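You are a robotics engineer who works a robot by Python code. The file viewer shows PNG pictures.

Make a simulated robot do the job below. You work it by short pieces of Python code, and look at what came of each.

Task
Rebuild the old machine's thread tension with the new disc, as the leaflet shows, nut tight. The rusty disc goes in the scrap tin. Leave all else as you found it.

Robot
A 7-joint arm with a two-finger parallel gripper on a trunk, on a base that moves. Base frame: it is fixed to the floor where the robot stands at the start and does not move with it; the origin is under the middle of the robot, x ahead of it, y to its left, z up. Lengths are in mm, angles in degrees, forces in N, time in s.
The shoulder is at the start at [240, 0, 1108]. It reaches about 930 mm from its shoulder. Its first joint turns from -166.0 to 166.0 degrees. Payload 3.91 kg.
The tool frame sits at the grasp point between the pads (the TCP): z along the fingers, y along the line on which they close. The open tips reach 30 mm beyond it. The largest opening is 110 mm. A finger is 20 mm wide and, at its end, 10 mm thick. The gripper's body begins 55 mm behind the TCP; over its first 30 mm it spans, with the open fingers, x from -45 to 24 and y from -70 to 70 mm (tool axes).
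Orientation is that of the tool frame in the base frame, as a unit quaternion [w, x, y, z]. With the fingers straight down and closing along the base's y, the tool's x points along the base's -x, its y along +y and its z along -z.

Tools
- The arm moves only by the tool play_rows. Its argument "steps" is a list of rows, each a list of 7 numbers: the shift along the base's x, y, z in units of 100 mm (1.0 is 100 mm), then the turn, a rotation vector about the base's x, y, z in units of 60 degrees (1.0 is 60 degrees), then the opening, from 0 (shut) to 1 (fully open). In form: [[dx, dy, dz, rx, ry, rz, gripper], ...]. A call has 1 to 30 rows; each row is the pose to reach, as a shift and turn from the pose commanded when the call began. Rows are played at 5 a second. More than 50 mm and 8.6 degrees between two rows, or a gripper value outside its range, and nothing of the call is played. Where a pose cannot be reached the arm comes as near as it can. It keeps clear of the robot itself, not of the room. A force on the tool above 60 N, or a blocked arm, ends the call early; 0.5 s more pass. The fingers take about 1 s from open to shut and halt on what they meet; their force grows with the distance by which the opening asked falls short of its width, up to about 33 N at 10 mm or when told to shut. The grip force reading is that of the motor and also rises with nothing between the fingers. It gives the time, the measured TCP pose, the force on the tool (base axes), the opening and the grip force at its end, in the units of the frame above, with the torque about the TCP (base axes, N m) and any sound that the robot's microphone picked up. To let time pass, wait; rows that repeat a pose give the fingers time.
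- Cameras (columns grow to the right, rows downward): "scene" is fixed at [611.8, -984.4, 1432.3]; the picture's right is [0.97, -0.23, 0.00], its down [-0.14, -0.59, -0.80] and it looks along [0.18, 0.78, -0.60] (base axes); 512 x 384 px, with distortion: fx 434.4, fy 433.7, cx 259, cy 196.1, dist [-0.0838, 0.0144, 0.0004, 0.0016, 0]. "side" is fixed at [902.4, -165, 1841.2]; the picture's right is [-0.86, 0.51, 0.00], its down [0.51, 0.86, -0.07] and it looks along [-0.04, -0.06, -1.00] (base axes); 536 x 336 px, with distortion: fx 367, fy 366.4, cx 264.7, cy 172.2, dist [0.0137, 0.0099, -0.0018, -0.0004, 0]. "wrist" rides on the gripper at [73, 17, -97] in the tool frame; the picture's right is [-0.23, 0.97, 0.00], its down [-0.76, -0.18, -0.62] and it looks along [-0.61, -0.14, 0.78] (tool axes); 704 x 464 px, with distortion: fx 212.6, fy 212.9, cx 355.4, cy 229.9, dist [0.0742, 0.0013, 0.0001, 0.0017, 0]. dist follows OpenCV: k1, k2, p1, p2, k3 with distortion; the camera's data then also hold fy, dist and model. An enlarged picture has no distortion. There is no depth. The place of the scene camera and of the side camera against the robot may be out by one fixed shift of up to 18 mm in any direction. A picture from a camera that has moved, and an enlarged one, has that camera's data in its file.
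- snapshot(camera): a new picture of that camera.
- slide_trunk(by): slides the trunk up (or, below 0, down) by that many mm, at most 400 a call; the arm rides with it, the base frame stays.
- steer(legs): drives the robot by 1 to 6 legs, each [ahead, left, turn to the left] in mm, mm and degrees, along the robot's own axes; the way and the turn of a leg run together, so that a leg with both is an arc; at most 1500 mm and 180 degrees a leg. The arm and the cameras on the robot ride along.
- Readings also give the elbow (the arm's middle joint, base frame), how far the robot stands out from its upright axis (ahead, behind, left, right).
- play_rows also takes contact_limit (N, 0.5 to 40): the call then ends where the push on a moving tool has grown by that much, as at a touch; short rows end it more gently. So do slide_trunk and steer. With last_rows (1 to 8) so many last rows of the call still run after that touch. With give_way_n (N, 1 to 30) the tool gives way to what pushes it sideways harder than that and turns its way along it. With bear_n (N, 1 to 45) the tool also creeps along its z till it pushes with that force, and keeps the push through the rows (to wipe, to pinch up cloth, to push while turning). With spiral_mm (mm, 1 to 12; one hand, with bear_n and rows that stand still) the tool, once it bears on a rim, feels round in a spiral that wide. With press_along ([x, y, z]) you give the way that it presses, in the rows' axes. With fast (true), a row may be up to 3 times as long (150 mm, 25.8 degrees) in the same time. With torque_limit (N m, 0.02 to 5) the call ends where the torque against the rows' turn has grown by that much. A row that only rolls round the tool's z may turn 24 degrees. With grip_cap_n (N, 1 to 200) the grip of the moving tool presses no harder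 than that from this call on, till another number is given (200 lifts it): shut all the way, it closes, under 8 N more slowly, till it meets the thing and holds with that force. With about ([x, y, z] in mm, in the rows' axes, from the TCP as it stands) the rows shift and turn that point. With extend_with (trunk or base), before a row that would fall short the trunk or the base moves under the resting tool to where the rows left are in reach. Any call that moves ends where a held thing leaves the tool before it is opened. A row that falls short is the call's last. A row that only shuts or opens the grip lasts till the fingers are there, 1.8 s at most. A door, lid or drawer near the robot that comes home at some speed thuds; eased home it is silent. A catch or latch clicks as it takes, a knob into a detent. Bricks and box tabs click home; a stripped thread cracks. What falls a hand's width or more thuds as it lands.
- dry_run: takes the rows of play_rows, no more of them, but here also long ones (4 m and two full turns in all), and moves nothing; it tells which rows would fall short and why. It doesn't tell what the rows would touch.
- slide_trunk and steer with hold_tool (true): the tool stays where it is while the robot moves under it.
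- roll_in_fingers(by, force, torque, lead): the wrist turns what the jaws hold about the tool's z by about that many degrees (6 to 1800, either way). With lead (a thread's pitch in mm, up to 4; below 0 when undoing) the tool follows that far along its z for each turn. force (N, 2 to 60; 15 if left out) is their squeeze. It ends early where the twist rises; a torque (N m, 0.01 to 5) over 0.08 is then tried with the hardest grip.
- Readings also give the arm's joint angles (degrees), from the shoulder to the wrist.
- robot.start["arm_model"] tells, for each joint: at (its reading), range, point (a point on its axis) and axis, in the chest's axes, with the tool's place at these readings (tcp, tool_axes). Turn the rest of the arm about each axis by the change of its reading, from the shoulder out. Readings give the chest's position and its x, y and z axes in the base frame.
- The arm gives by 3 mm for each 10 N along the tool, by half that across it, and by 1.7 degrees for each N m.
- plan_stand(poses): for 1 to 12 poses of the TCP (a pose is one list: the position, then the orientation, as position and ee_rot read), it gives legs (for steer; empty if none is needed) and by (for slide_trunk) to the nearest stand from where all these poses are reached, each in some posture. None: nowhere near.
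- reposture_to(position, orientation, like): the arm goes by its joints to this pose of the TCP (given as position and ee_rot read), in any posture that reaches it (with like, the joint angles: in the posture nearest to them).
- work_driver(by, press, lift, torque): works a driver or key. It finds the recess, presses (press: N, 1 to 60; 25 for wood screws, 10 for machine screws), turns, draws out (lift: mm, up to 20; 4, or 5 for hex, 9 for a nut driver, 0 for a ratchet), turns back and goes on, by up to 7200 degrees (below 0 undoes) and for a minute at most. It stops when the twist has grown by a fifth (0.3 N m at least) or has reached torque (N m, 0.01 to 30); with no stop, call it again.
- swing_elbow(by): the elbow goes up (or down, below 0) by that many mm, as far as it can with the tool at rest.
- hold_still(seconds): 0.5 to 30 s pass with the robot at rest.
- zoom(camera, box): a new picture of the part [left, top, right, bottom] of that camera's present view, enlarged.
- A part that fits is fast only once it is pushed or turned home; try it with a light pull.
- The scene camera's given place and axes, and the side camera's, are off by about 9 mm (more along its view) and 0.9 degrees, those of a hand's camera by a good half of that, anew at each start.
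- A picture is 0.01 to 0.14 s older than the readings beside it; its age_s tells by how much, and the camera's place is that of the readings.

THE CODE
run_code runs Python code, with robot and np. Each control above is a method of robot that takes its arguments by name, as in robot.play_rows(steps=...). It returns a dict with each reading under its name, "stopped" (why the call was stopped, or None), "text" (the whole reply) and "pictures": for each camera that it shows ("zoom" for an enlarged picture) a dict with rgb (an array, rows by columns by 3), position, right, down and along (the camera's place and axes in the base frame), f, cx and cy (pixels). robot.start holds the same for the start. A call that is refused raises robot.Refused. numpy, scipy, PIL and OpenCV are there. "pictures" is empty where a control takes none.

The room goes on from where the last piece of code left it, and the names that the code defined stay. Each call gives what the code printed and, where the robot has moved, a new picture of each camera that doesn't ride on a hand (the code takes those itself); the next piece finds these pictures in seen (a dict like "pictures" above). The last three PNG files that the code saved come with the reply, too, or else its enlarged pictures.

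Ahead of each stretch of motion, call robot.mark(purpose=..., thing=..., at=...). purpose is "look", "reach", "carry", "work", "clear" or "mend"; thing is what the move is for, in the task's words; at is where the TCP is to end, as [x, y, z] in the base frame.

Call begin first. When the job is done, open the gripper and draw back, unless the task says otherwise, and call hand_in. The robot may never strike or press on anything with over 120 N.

Request:
begin()

```text
The code runs in /workdir/runs/start0.
clock: 0.0
position: [447.1, -362.8, 1091.6]
ee_rot: [0.0, 0.0, 1.0, 0.0]
contact_force: [0.0, 0.6, 0.1]
wrist_torque: [0.03, 0.01, -0.03]
grip_width: 110.2
grip_force: 0.0
joint angles: [-2.2, 114.2, 76.1, 112.9, 62.4, 92.4, 65.7]
elbow: [564.4, -21.5, 1265.6]
trunk travel left (down, up): [-623.0, 59.0]
robot x, y, heading: [2.3, 0.7, 0.1]
stands out: [642.0, 340.0, 340.0, 432.0]
chest position: [140.2, 0.2, 1109.0]
chest axes: [[1.0, 0.0, 0.0], [0.0, 1.0, 0.0], [0.0, 0.0, 1.0]]
at 0 s; pictures: scene, side
```

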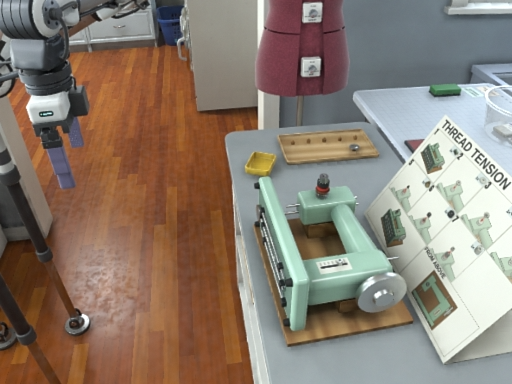

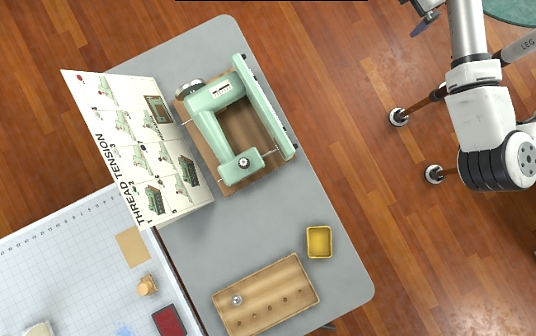

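```python
from PIL import Image
import cv2
print(robot.start.keys())
print(robot.start['arm_model'])
def zs(cam, box, name):
    r = robot.zoom(camera=cam, box=box)
    p = r['pictures']['zoom']
    Image.fromarray(p['rgb']).save(name)
    return p
p1=zs('scene',[360,100,512,370],'z1.png')
print({k:(v if k!='rgb' else v.shape) for k,v in p1.items()})
p2=zs('side',[50,60,220,235],'z2.png')
p3=zs('scene',[290,160,360,215],'z3.png')
```

```text
dict_keys(['stopped', 'text', 'clock', 'position', 'ee_rot', 'contact_force', 'wrist_torque', 'grip_width', 'grip_force', 'joint angles', 'elbow', 'trunk travel left (down, up)', 'robot x, y, heading', 'stands out', 'chest position', 'chest axes', 'pictures', 'arm_model'])
{'at': [-2.24, 114.23, 76.07, 112.9, 62.36, 92.43, 65.74], 'range': [[-164.0, 164.0], [-66.0, 124.0], [-147.0, 147.0], [2.0, 147.0], [-164.0, 164.0], [-115.0, 115.0], [-172.0, 172.0]], 'point': [[100.0, 0.0, 100.0], [100.0, 0.0, 0.0], [198.4, 3.8, 44.3], [425.9, -21.5, 155.5], [407.4, -138.7, 176.7], [306.9, -361.6, 187.1], [306.9, -361.6, 117.1]], 'axis': [[0.0, 0.0, -1.0], [0.039, -0.9992, 0.0], [0.9112, 0.0356, 0.4104], [0.4074, -0.225, -0.8851], [-0.4106, -0.9108, 0.0425], [0.9117, -0.4109, 0.0], [0.0, 0.0, -1.0]], 'slides': [False, False, False, False, False, False, False], 'tcp': [306.9, -361.7, -17.9], 'tool_axes': [[-1.0, 0.0001, 0.0], [0.0001, 1.0, 0.0], [0.0, 0.0, -1.0]]}
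{'position': array([ 611.8, -984.4, 1432.3]), 'right': array([ 0.9739, -0.2268,  0.    ]), 'down': array([-0.1367, -0.5872, -0.7978]), 'along': array([ 0.1809,  0.777 , -0.6029]), 'f': 594.7, 'cx': 131.8, 'cy': 135.9, 'age_s': 0.04, 'rgb': (384, 512, 3)}
at 0 s; pictures: z1.png, z2.png, z3.png
```

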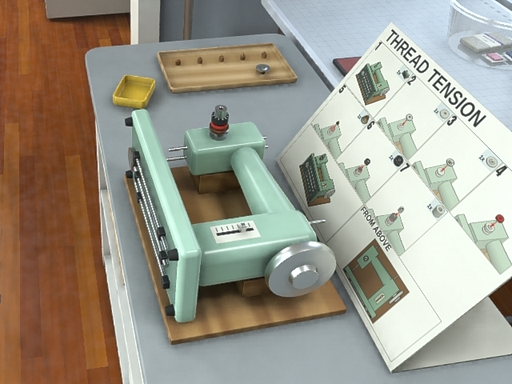

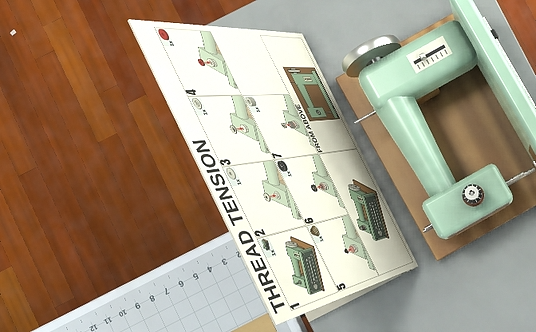

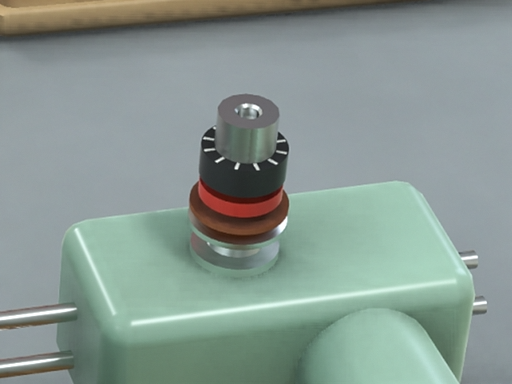

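```python
def zp(cam, box):
    return robot.zoom(camera=cam, box=box)['pictures']['zoom']
def ray(p,u,v):
    if 'dist' in p and p['dist'] is not None:
        K=np.array([[p['f'],0,p['cx']],[0,p.get('fy',p['f']),p['cy']],[0,0,1]])
        x,y=cv2.undistortPoints(np.array([[[u,v]]],dtype=float),K,np.array(p['dist'],float))[0,0]
    else:
        x=(u-p['cx'])/p['f']; y=(v-p['cy'])/p['f']
    d=np.array(p['along'])+x*np.array(p['right'])+y*np.array(p['down'])
    return np.array(p['position'],float), d/np.linalg.norm(d)
def proj(p,P):
    P=np.atleast_2d(np.array(P,float))-np.array(p['position'])
    x=P@np.array(p['right']); y=P@np.array(p['down']); z=P@np.array(p['along'])
    x=x/z;y=y/z
    if 'dist' in p and p['dist'] is not None:
        k1,k2,p1,p2,k3=p['dist']; r2=x*x+y*y
        s=1+k1*r2+k2*r2**2+k3*r2**3
        x,y=x*s+2*p1*x*y+p2*(r2+2*x*x), y*s+p1*(r2+2*y*y)+2*p2*x*y
    return np.stack([p['f']*x+p['cx'],p.get('fy',p['f'])*y+p['cy']],-1)
def tri(*rs):
    A=np.zeros((3,3));b=np.zeros(3)
    for o,d in rs:
        M=np.eye(3)-np.outer(d,d);A+=M;b+=M@o
    X=np.linalg.solve(A,b)
    return X,[np.linalg.norm(np.cross(X-o,d)) for o,d in rs]
def onz(p,u,v,z):
    o,d=ray(p,u,v);return o+d*(z-o[2])/d[2]
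S=robot.start['pictures']['scene'];D=robot.start['pictures']['side']
print({k:v for k,v in S.items() if k!='rgb'})
print('nut',tri(ray(S,324,176),ray(D,244,163)))
print('disc',tri(ray(S,355,147.5),ray(D,236,299)))
print('leaflet TL',tri(ray(S,446,115),ray(D,139,231)))
print('leaflet BL',tri(ray(S,364,214),ray(D,214,201)))
print('leaflet BR',tri(ray(S,443,363),ray(D,156,77)))
print('tin',tri(ray(S,261,163),ray(D,319,242)))
a=zs('side',[110,150,180,220],'z1.png')
b=zs('side',[70,60,140,130],'z2.png')
c=zs('side',[100,105,170,175],'z3.png')
```

```text
{'position': array([ 611.8, -984.4, 1432.3]), 'right': array([ 0.9739, -0.2268,  0.    ]), 'down': array([-0.1367, -0.5872, -0.7978]), 'along': array([ 0.1809,  0.777 , -0.6029]), 'f': 434.4, 'cx': 259.0, 'cy': 196.1, 'fy': 433.7, 'dist': array([-0.0838,  0.0144,  0.0004,  0.0016,  0.    ]), 'model': 'radial', 'age_s': 0.04}
nut (array([ 908.87697469, -274.84742363,  913.14961847]), [np.float64(9.029389176092556), np.float64(9.02938917609222)])
disc (array([1127.03255836,   31.54295565,  776.64574653]), [np.float64(11.840178343173296), np.float64(11.840178343173658)])
leaflet TL (array([1188.04456982, -252.02908673, 1013.43364644]), [np.float64(9.184548797525187), np.float64(9.184548797525059)])
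leaflet BL (array([1040.93286882, -240.7476666 ,  756.3874367 ]), [np.float64(8.350967896327177), np.float64(8.350967896327084)])
leaflet BR (array([1004.76351051, -653.47028772,  759.20468732]), [np.float64(10.060197324930035), np.float64(10.060197324930254)])
tin (array([840.1522963 ,  16.29333421, 774.75728877]), [np.float64(10.195317138026109), np.float64(10.195317138025926)])
at 0 s; pictures: z1.png, z2.png, z3.png
```

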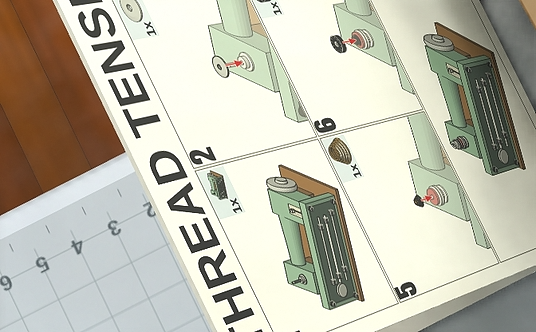

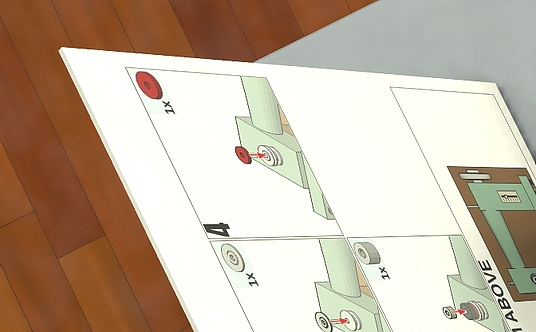

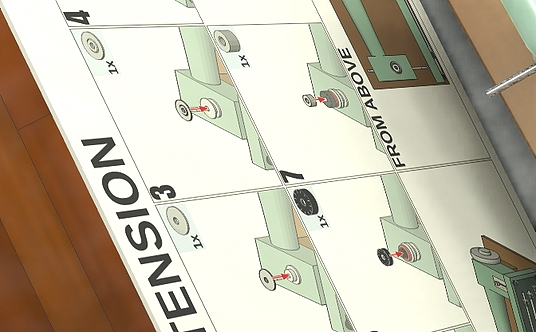

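```python
def mosaic(cam,P,quad,W=2000,H=1500):
    # quad: px of TL,TR,BR,BL in full pic P
    R=np.array([P['right'],P['down'],P['along']])
    q=[]
    for u,v in quad:
        o,d=ray(P,u,v);c=R@d;q.append(c[:2]/c[2])
    Hm=cv2.getPerspectiveTransform(np.float32([[0,0],[W,0],[W,H],[0,H]]),np.float32(q))
    uu,vv=np.meshgrid(np.arange(W),np.arange(H))
    g=np.stack([uu,vv,np.ones_like(uu)],-1)@Hm.T
    g=g/g[...,2:]
    pts=g.reshape(-1,3)@R+P['position']
    px=proj(P,pts).reshape(H,W,2)
    h,w=P['rgb'].shape[:2]
    bw,bh=w/6,h/6
    out=np.zeros((H,W,3),np.uint8);done=np.zeros((H,W),bool)
    x0,x1=max(0,px[...,0].min()),min(w,px[...,0].max());y0,y1=max(0,px[...,1].min()),min(h,px[...,1].max())
    for x in np.arange(x0,x1,bw*0.9):
        for y in np.arange(y0,y1,bh*0.9):
            xx=min(x,w-bw);yy=min(y,h-bh)
            m=(px[...,0]>xx)&(px[...,0]<xx+bw)&(px[...,1]>yy)&(px[...,1]<yy+bh)&~done
            if not m.any():continue
            z=zp(cam,[int(xx),int(yy),int(xx+bw),int(yy+bh)])
            zz=proj(z,pts).reshape(H,W,2).astype(np.float32)
            m=(zz[...,0]>1)&(zz[...,0]<w-2)&(zz[...,1]>1)&(zz[...,1]<h-2)&~done
            im=cv2.remap(z['rgb'],zz[...,0],zz[...,1],cv2.INTER_CUBIC)
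            out[m]=im[m];done|=m
    return out
m1=mosaic('side',D,[(139,231),(60,69),(156,77),(214,201)])
Image.fromarray(m1).save('m1.png')
TL=np.array([1188,-252,1013.]);BL=np.array([1041,-241,756.]);BR=np.array([1005,-653,759.])
tr=proj(S,TL+BR-BL)[0];print(tr)
m2=mosaic('scene',S,[(446,115),tuple(tr),(443,363),(364,214)])
Image.fromarray(m2).save('m2.png')
```

```text
[575.18335694 244.96932007]
at 0 s; pictures: m1.png, m2.png
```

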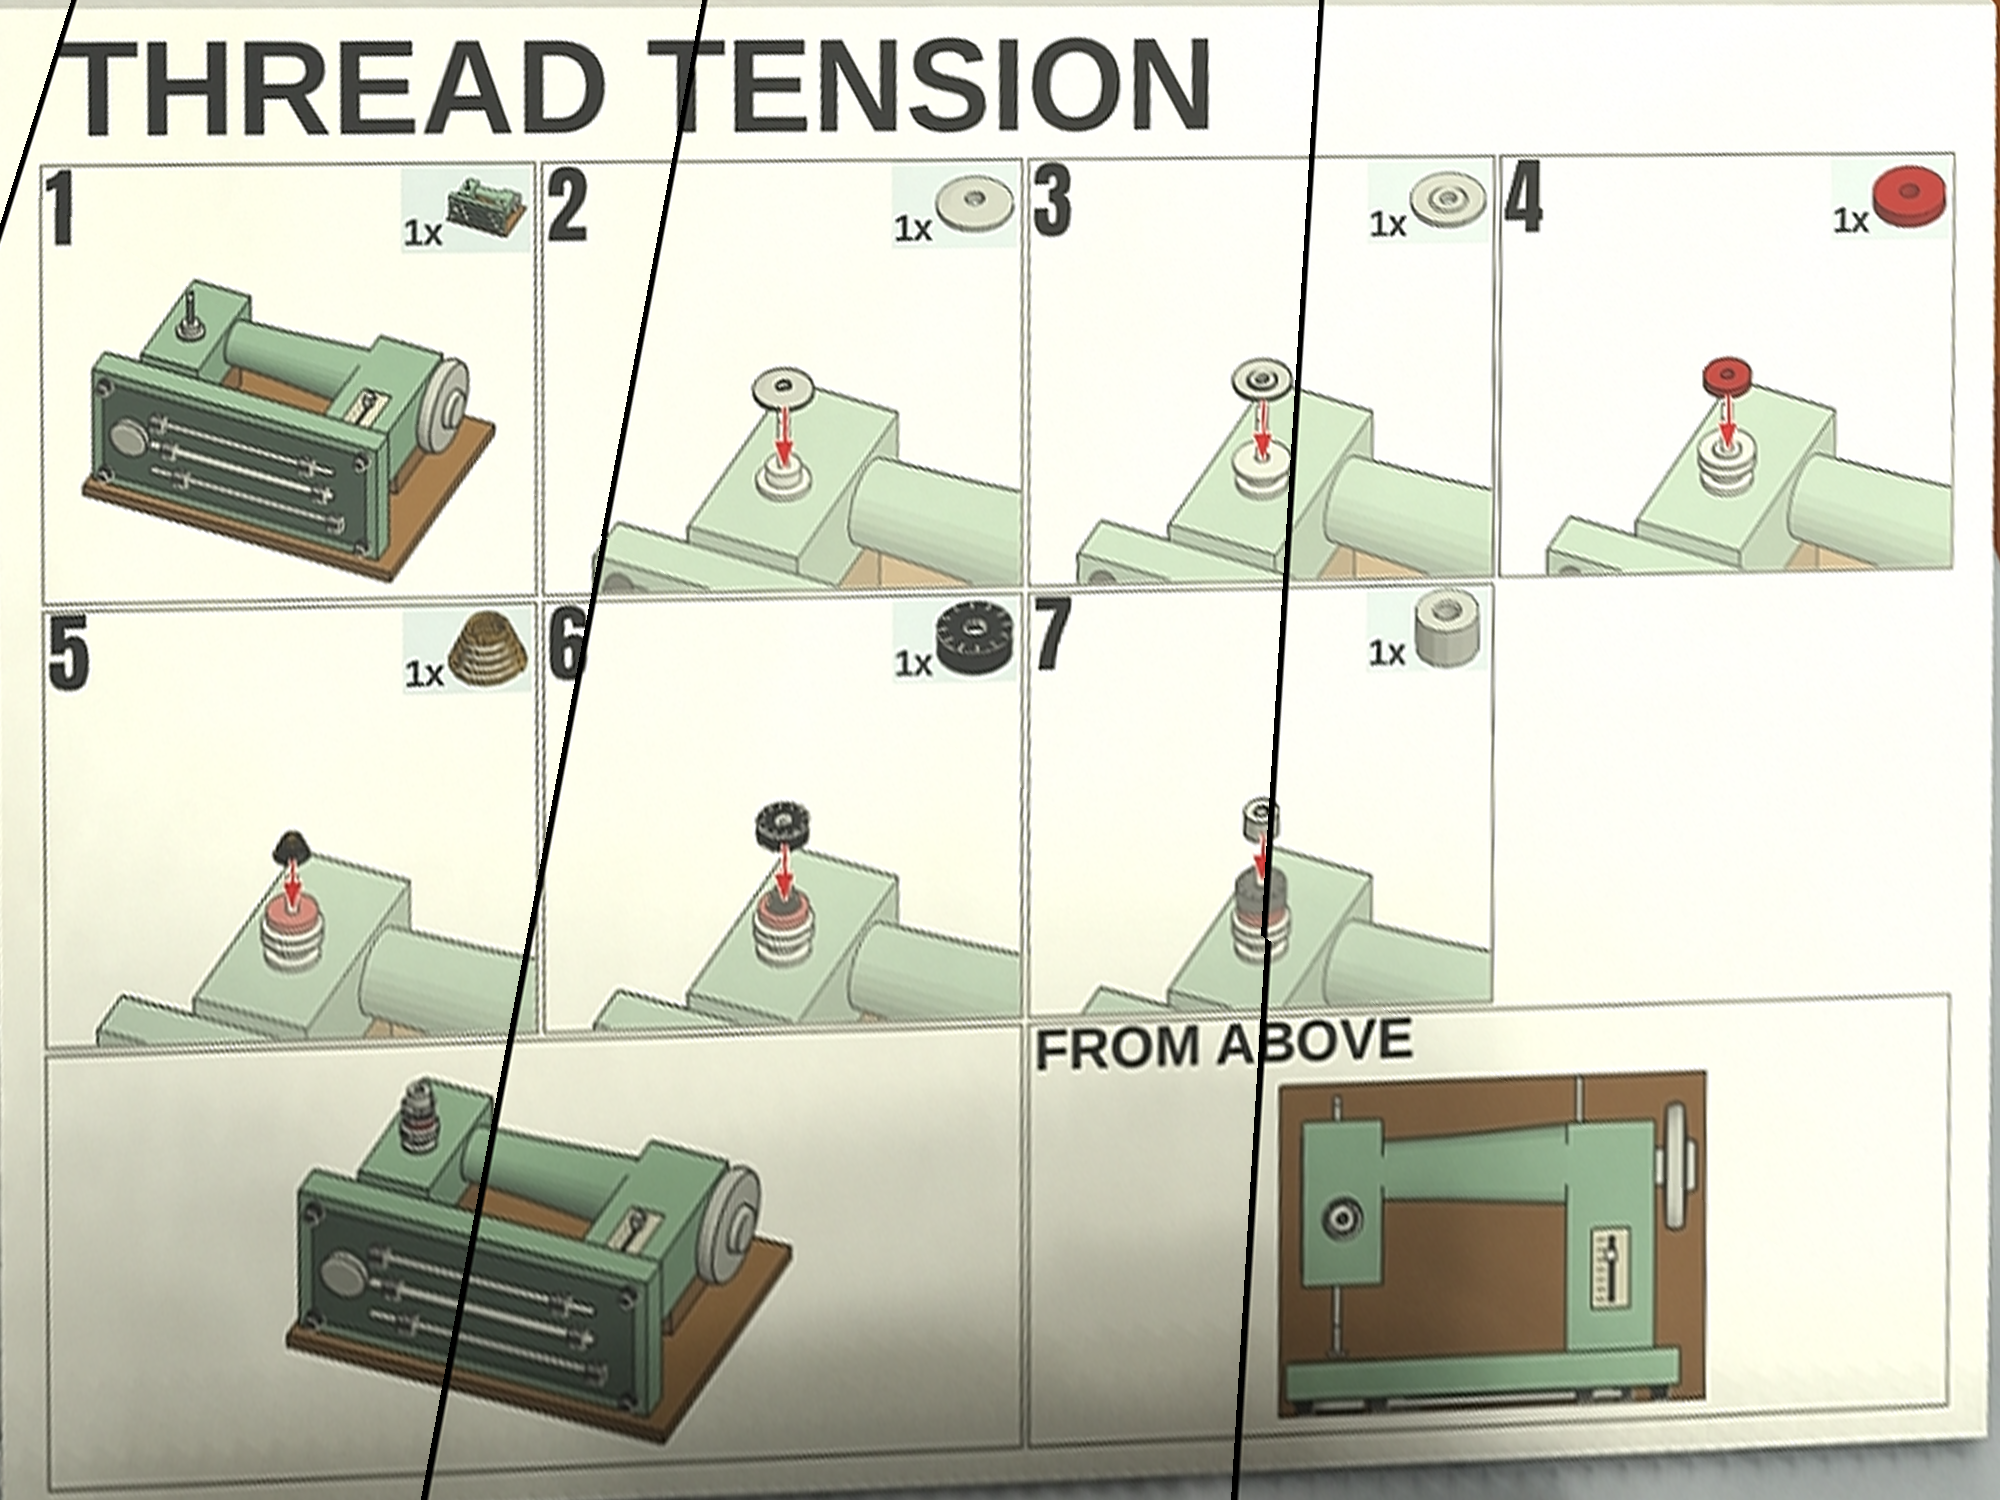

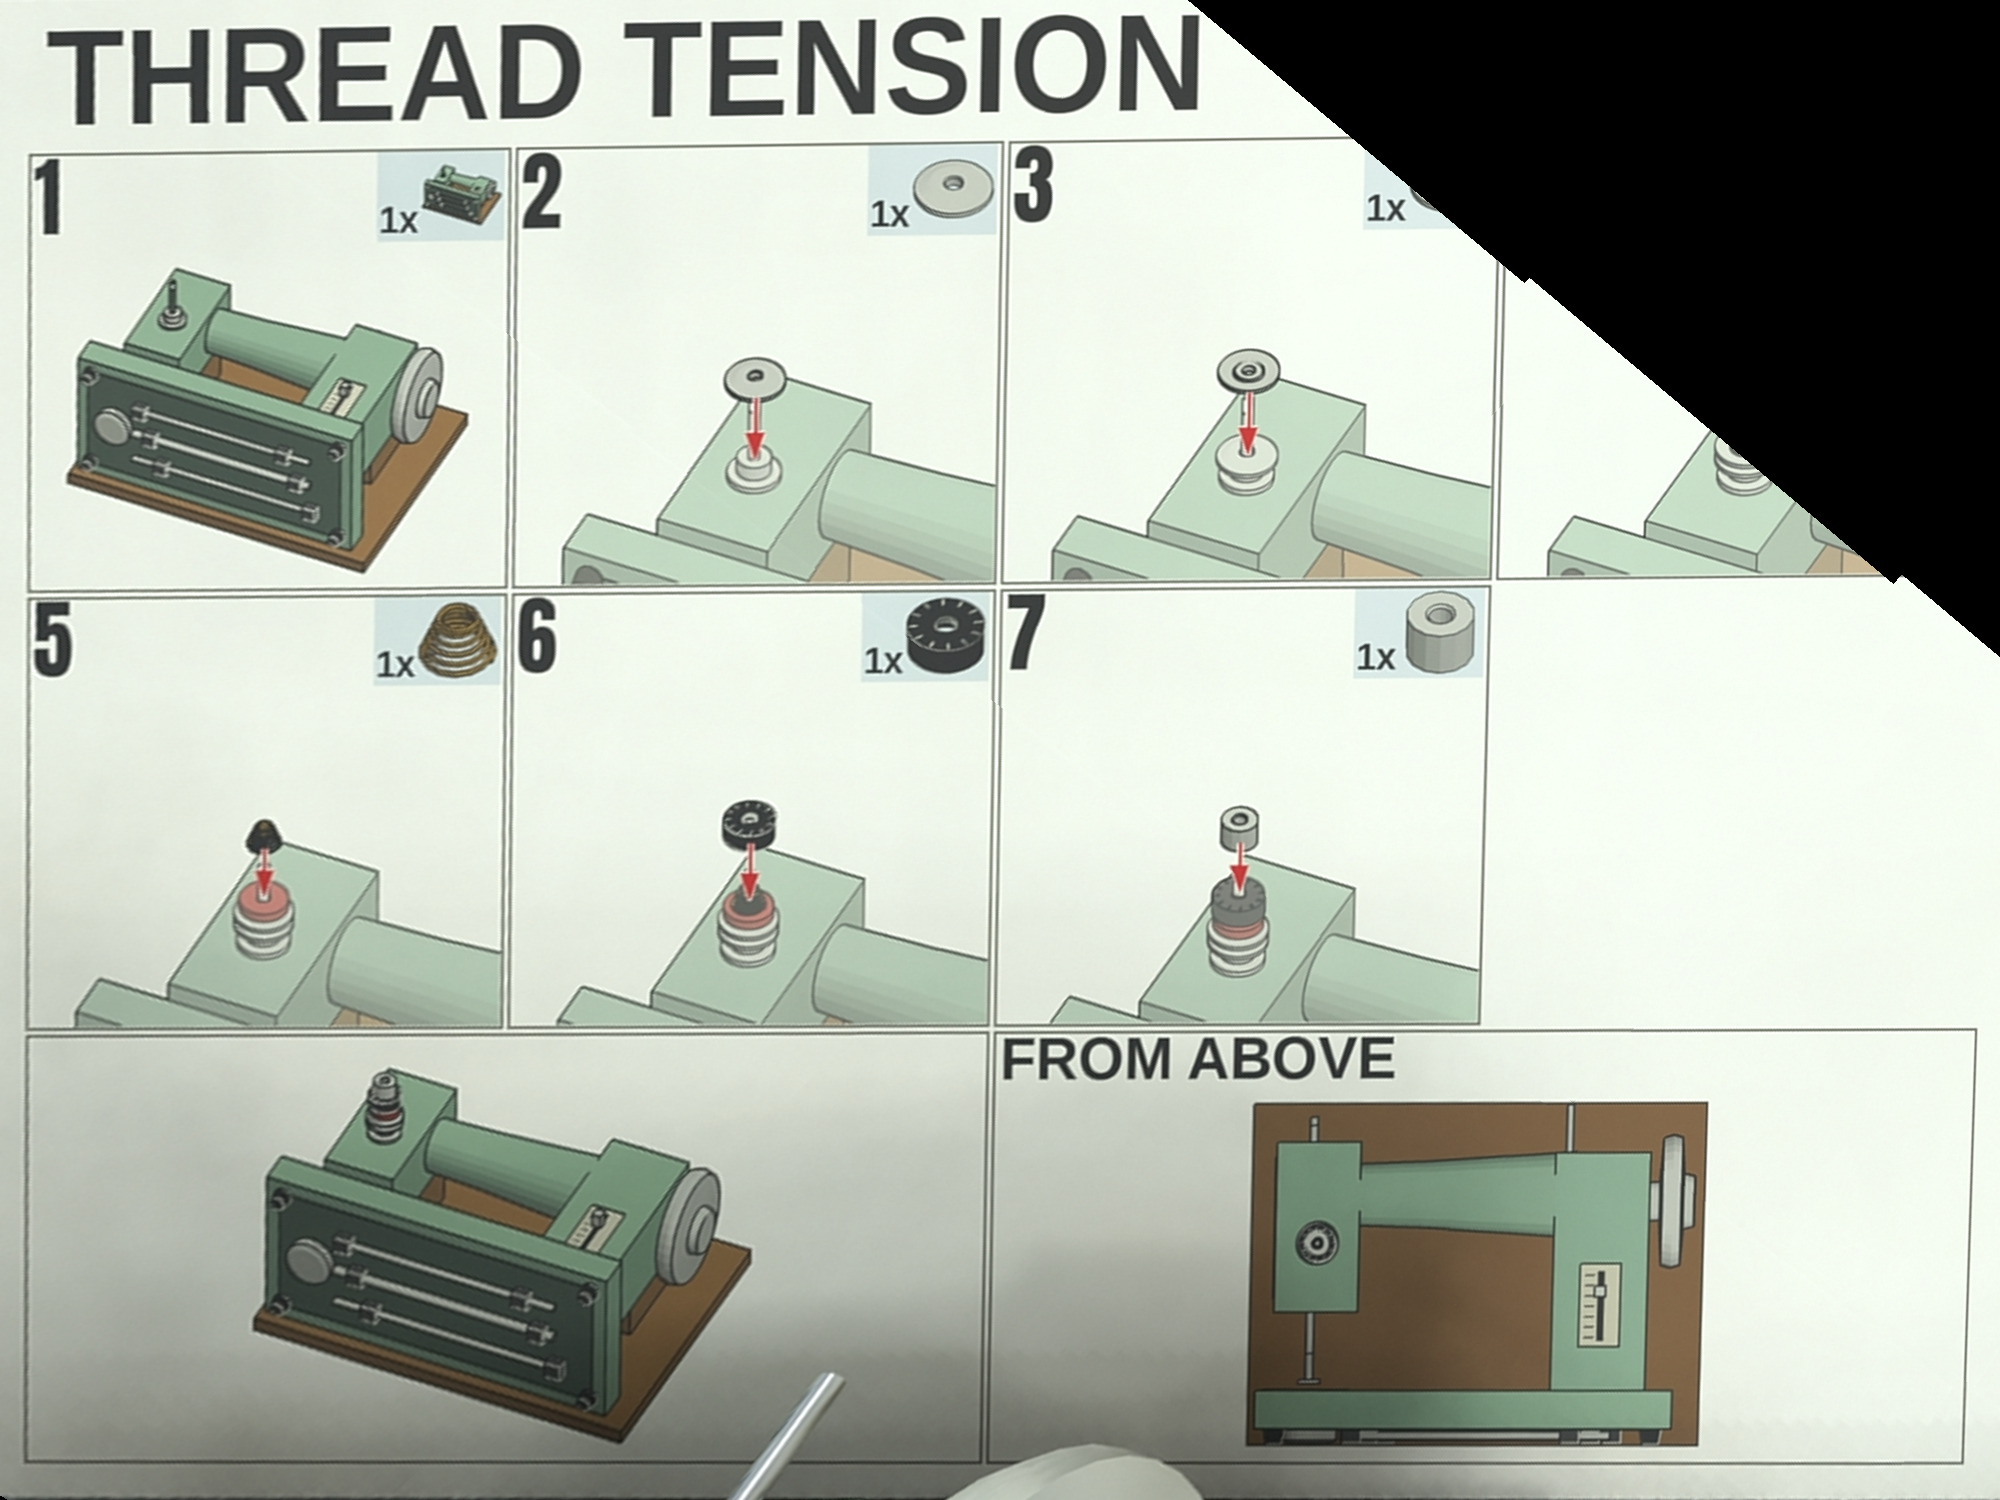

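```python
def zsave(cam,box,name,scale=2):
    p=zp(cam,box)
    im=cv2.resize(p['rgb'],None,fx=scale,fy=scale,interpolation=cv2.INTER_CUBIC)
    Image.fromarray(im).save(name)
    return p
zT=zsave('scene',[275,120,385,175],'z1.png')
zD=zsave('scene',[335,133,375,163],'z2.png')
zT2=zsave('side',[205,245,335,336],'z3.png')
```

```text
at 0 s; pictures: z1.png, z2.png, z3.png
```

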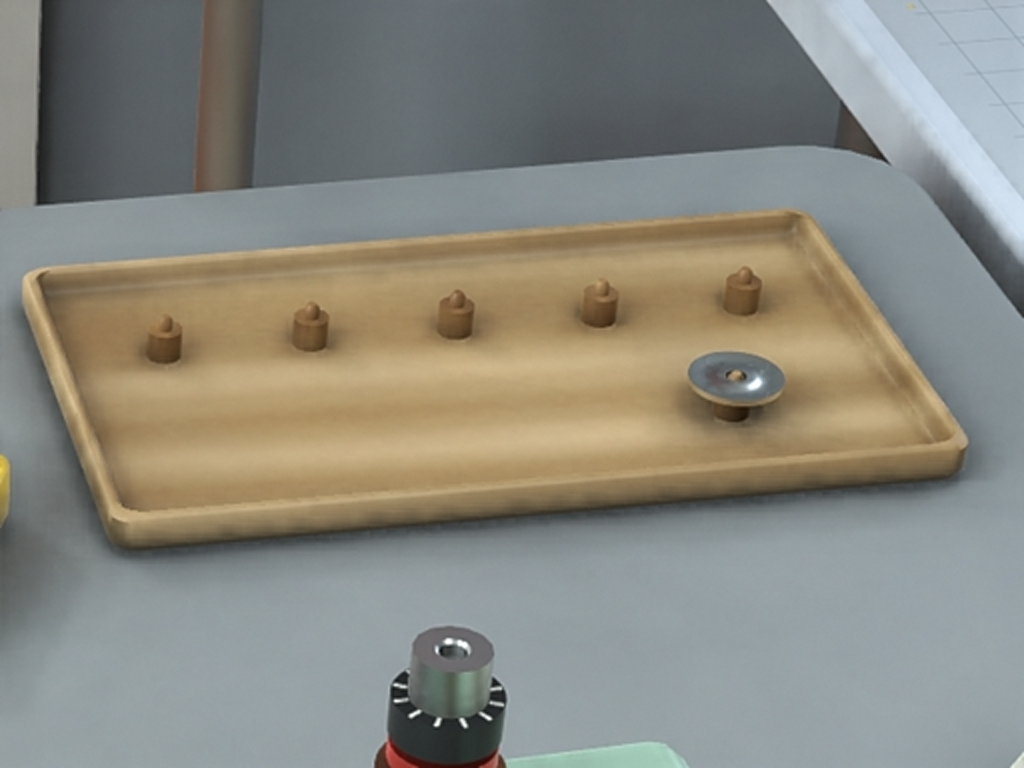

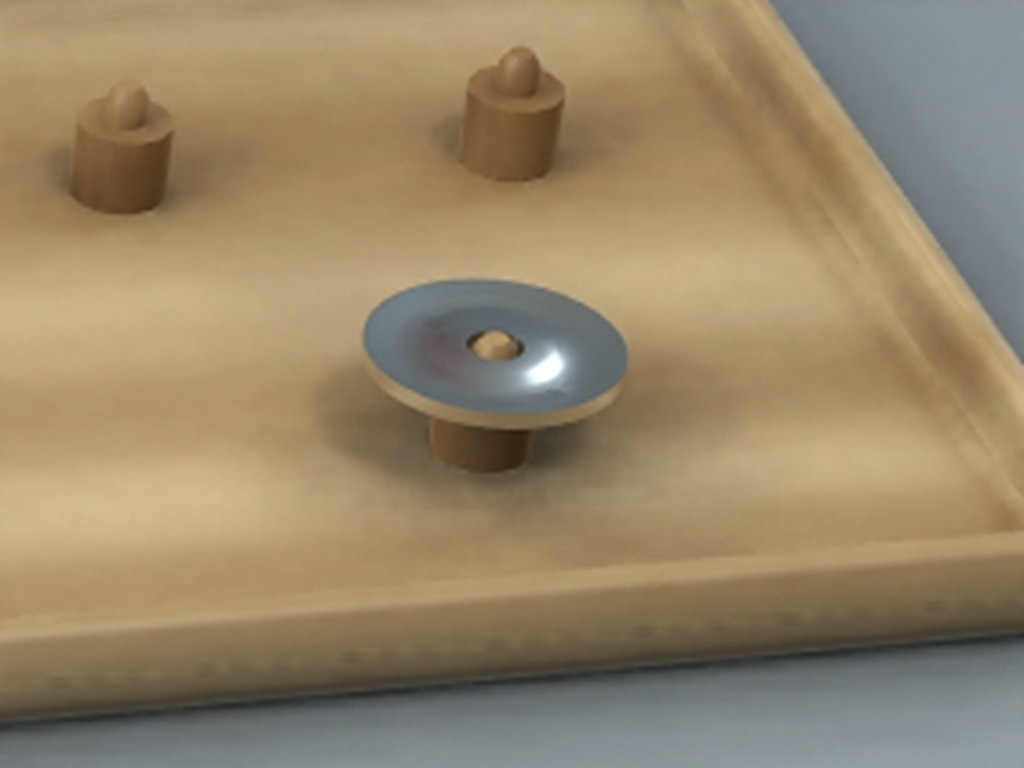

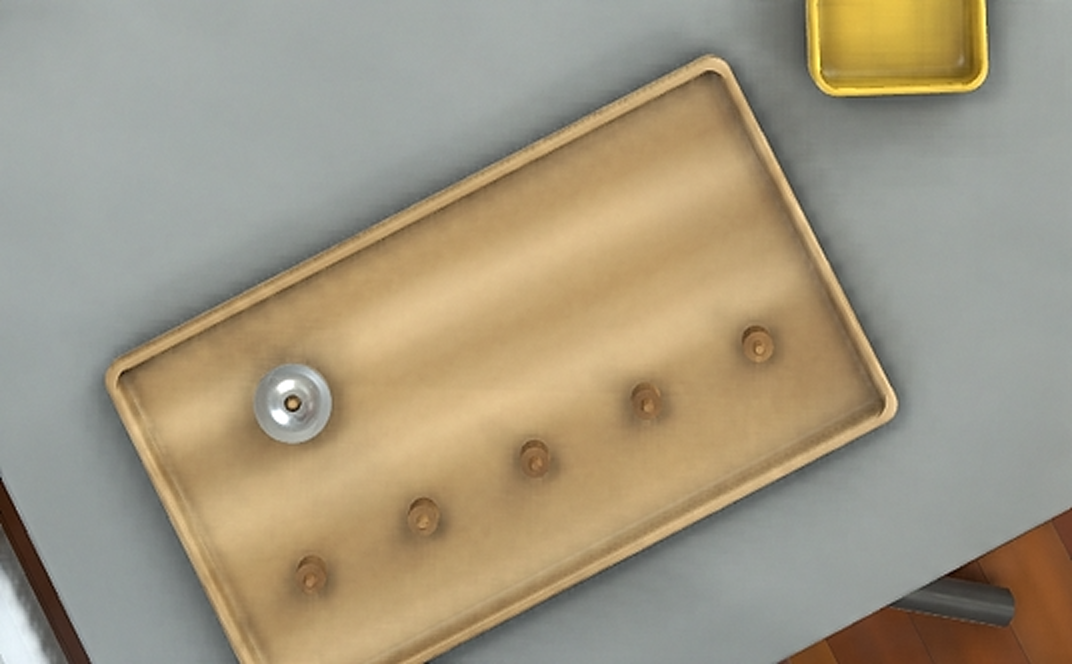

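```python
zS=zsave('scene',[302,168,346,201],'z1.png')
zS2=zsave('side',[224,150,264,176],'z2.png')
im=np.hstack([cv2.resize(m2[140:240,890:1010],None,fx=4,fy=4,interpolation=cv2.INTER_CUBIC),cv2.resize(m1[150:250,1390:1510],None,fx=4,fy=4,interpolation=cv2.INTER_CUBIC)])
im2=np.hstack([cv2.resize(m2[340:510,700:820],None,fx=4,fy=4,interpolation=cv2.INTER_CUBIC),cv2.resize(m2[340:510,1190:1310],None,fx=4,fy=4,interpolation=cv2.INTER_CUBIC)])
Image.fromarray(np.vstack([im,im2])).save('z3.png')
print(zS['f'],zS2['f'],zD['f'])
```

```text
5019.9 4681.9 5477.5
at 0 s; pictures: z1.png, z2.png, z3.png
```

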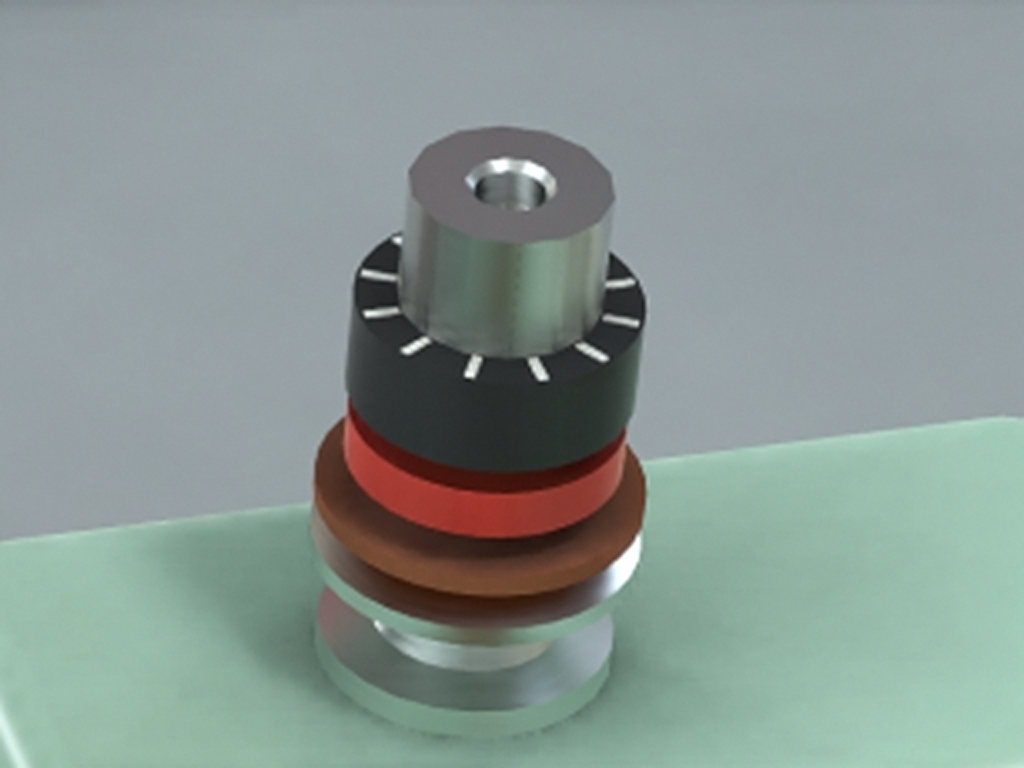

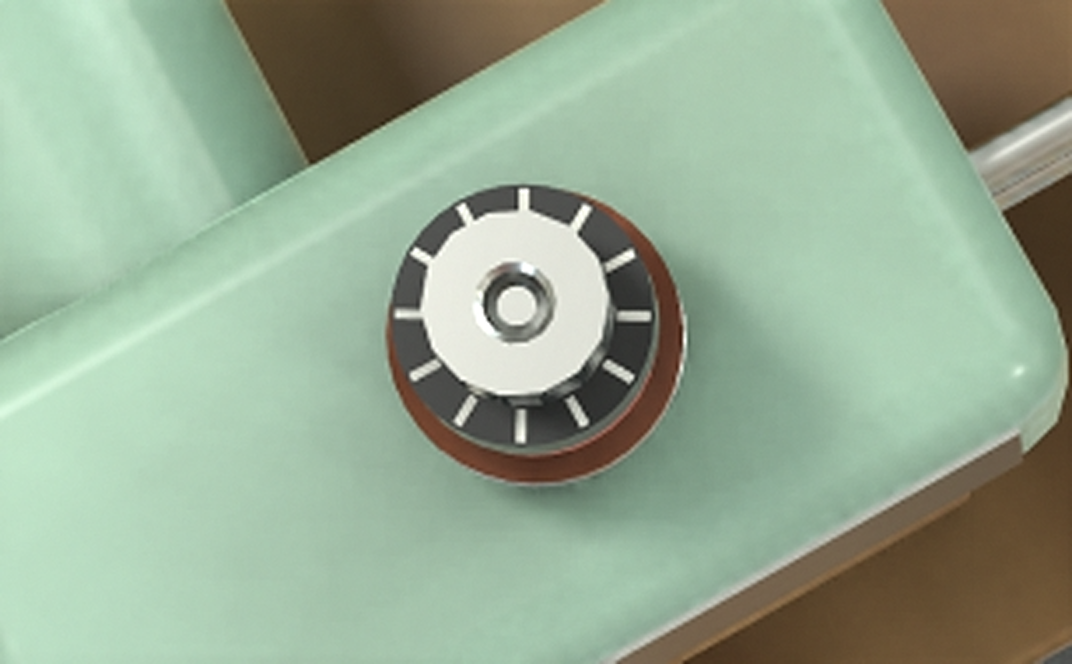

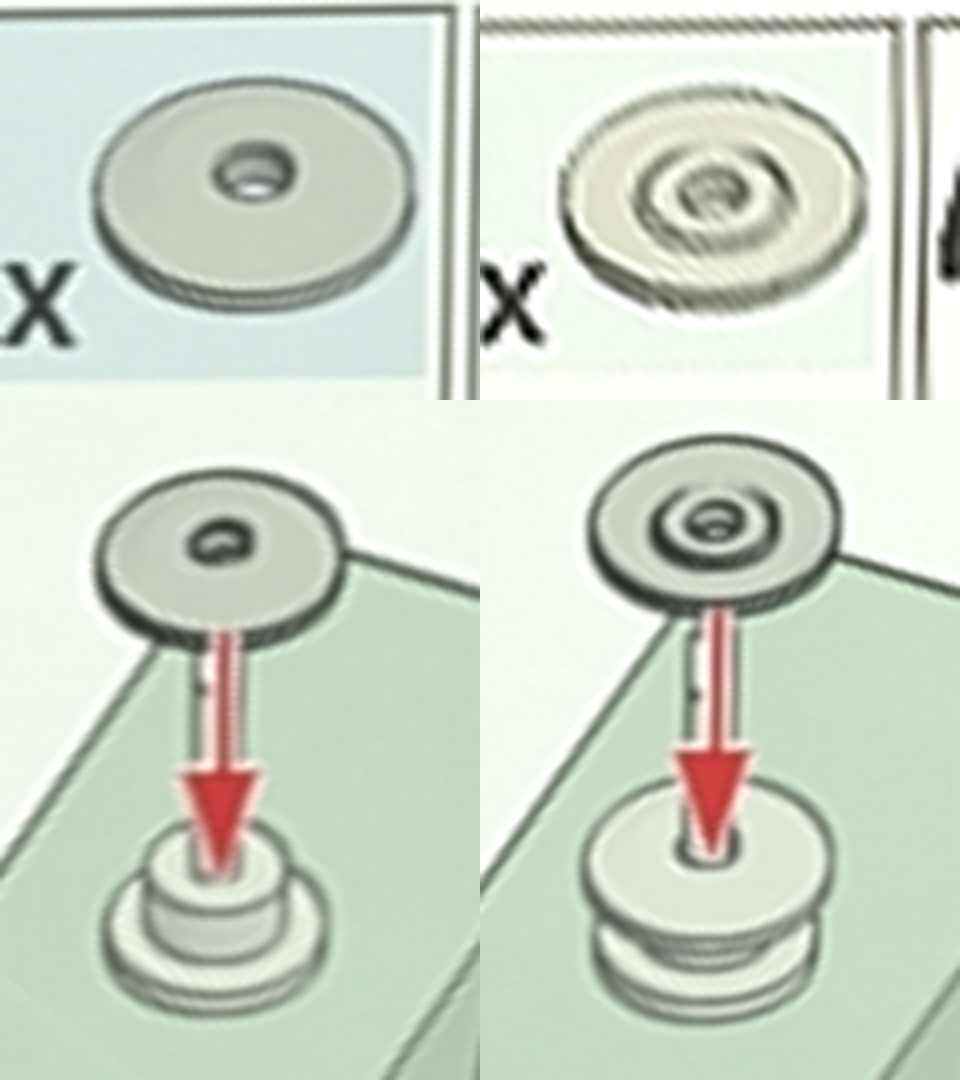

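```python
zH=zsave('scene',[0,40,160,200],'z1.png')
W=robot.snapshot(camera='wrist')['pictures']['wrist']
Image.fromarray(cv2.resize(W['rgb'],None,fx=1.5,fy=1.5,interpolation=cv2.INTER_CUBIC)).save('z2.png')
print({k:v for k,v in W.items() if k!='rgb'})
zH2=zsave('side',[380,0,536,200],'z3.png')
```

```text
{'position': array([ 374.4, -345.1, 1188.1]), 'right': array([2.272e-01, 9.738e-01, 1.000e-04]), 'down': array([ 0.7617, -0.1778,  0.6231]), 'along': array([ 0.6067, -0.1415, -0.7822]), 'f': 212.6, 'cx': 355.4, 'cy': 229.9, 'fy': 212.9, 'dist': array([0.0742, 0.0013, 0.0001, 0.0017, 0.    ]), 'model': 'radial', 'age_s': 0.025}
at 0 s; pictures: z1.png, z2.png, z3.png
```

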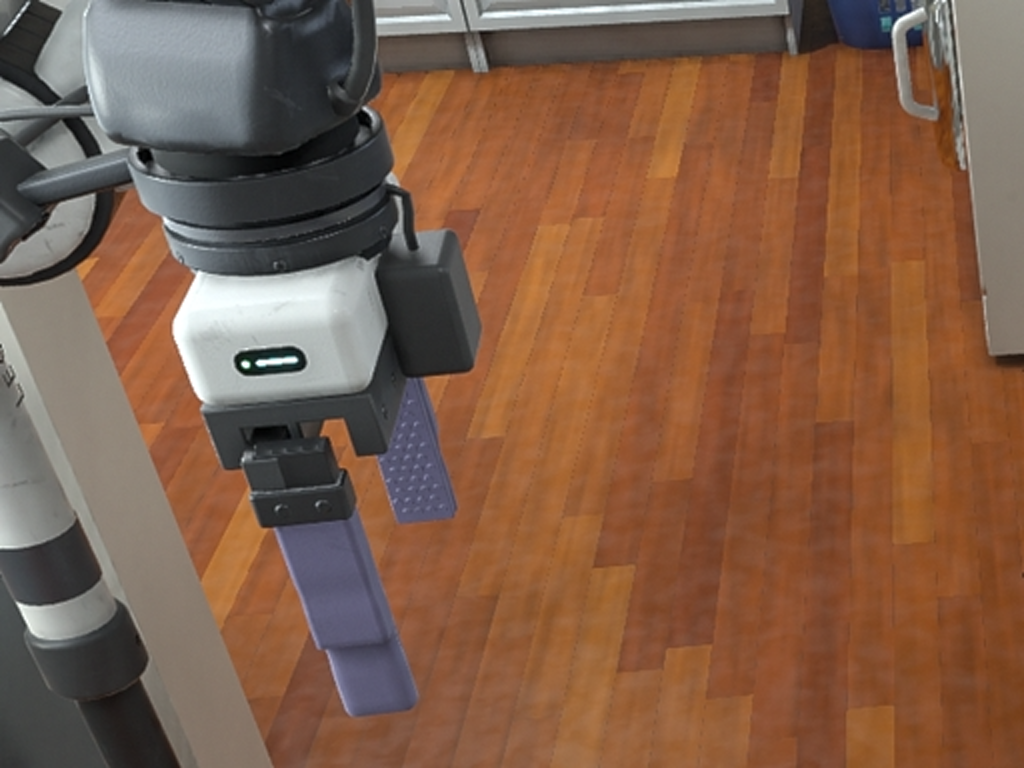

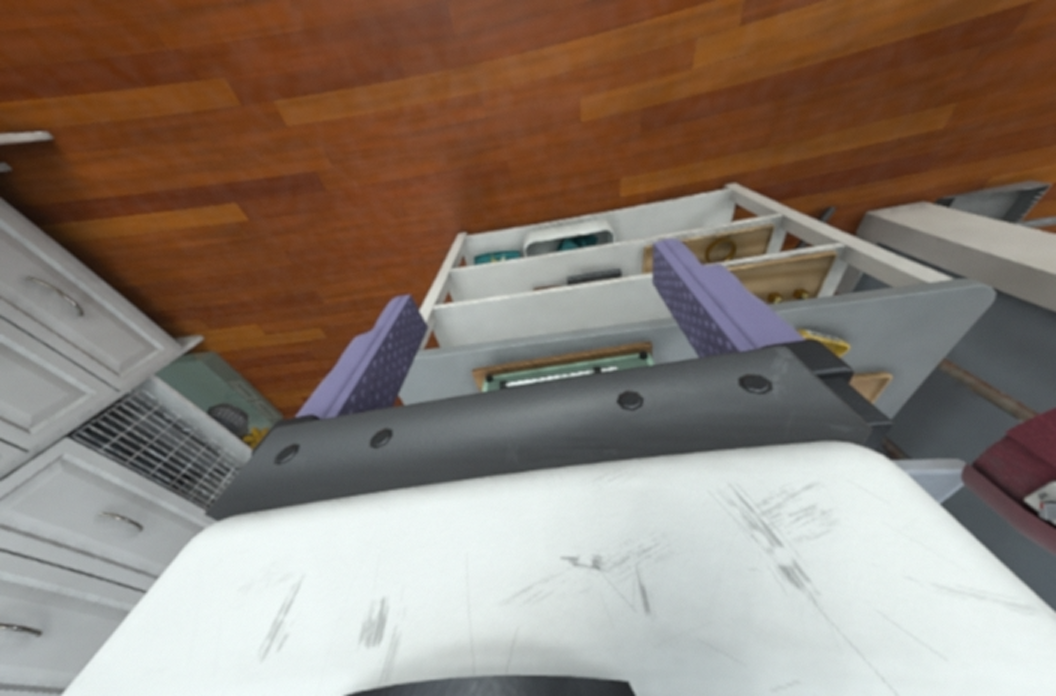

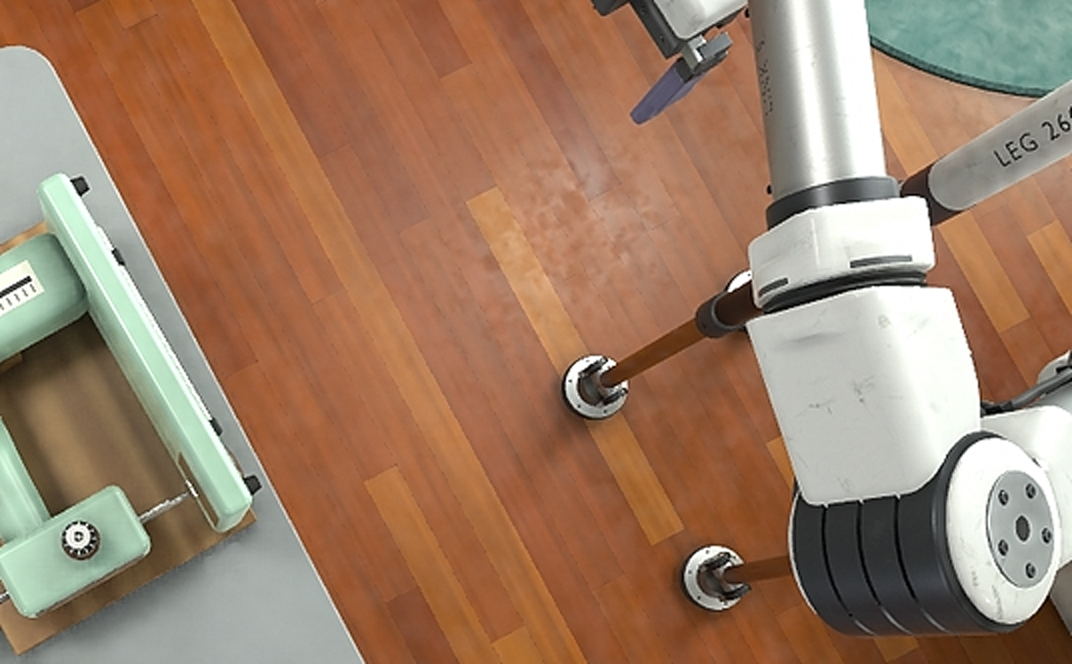

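```python
from scipy.spatial.transform import Rotation as Rot
from scipy.optimize import least_squares
np.set_printoptions(precision=2,suppress=True,linewidth=150)
SZ={'scene':(512,384),'side':(536,336),'wrist':(704,464)}
def q2R(q): return Rot.from_quat([q[1],q[2],q[3],q[0]])
def R2q(R):
    q=R.as_quat();return [q[3],q[0],q[1],q[2]]
last=robot.start
def zc(cam,u,v,w,name=None,scale=2):
    Wd,Hd=SZ[cam];h=w*Hd/Wd
    l=int(round(min(max(u-w/2,0),Wd-w)));t=int(round(min(max(v-h/2,0),Hd-h)))
    p=zp(cam,[l,t,int(l+w),min(Hd,int(round(t+h)))])
    p['cam']=cam;p['scale']=scale;p['tcp']=np.array(last['position'],float);p['R']=q2R(last['ee_rot']);p['gw']=last['grip_width']
    if name:
        Image.fromarray(cv2.resize(p['rgb'],None,fx=scale,fy=scale,interpolation=cv2.INTER_CUBIC)).save(name)
    return p
A1=zc('scene',70,163,86,'z1.png')
A2=zc('side',420,28,44,'z2.png')
A3=zc('wrist',358,195,220,'z3.png')
print(last['ee_rot'],last['position'])
```

```text
[0.0, 0.0, 1.0, 0.0] [447.1, -362.8, 1091.6]
at 0 s; pictures: z1.png, z2.png, z3.png
```

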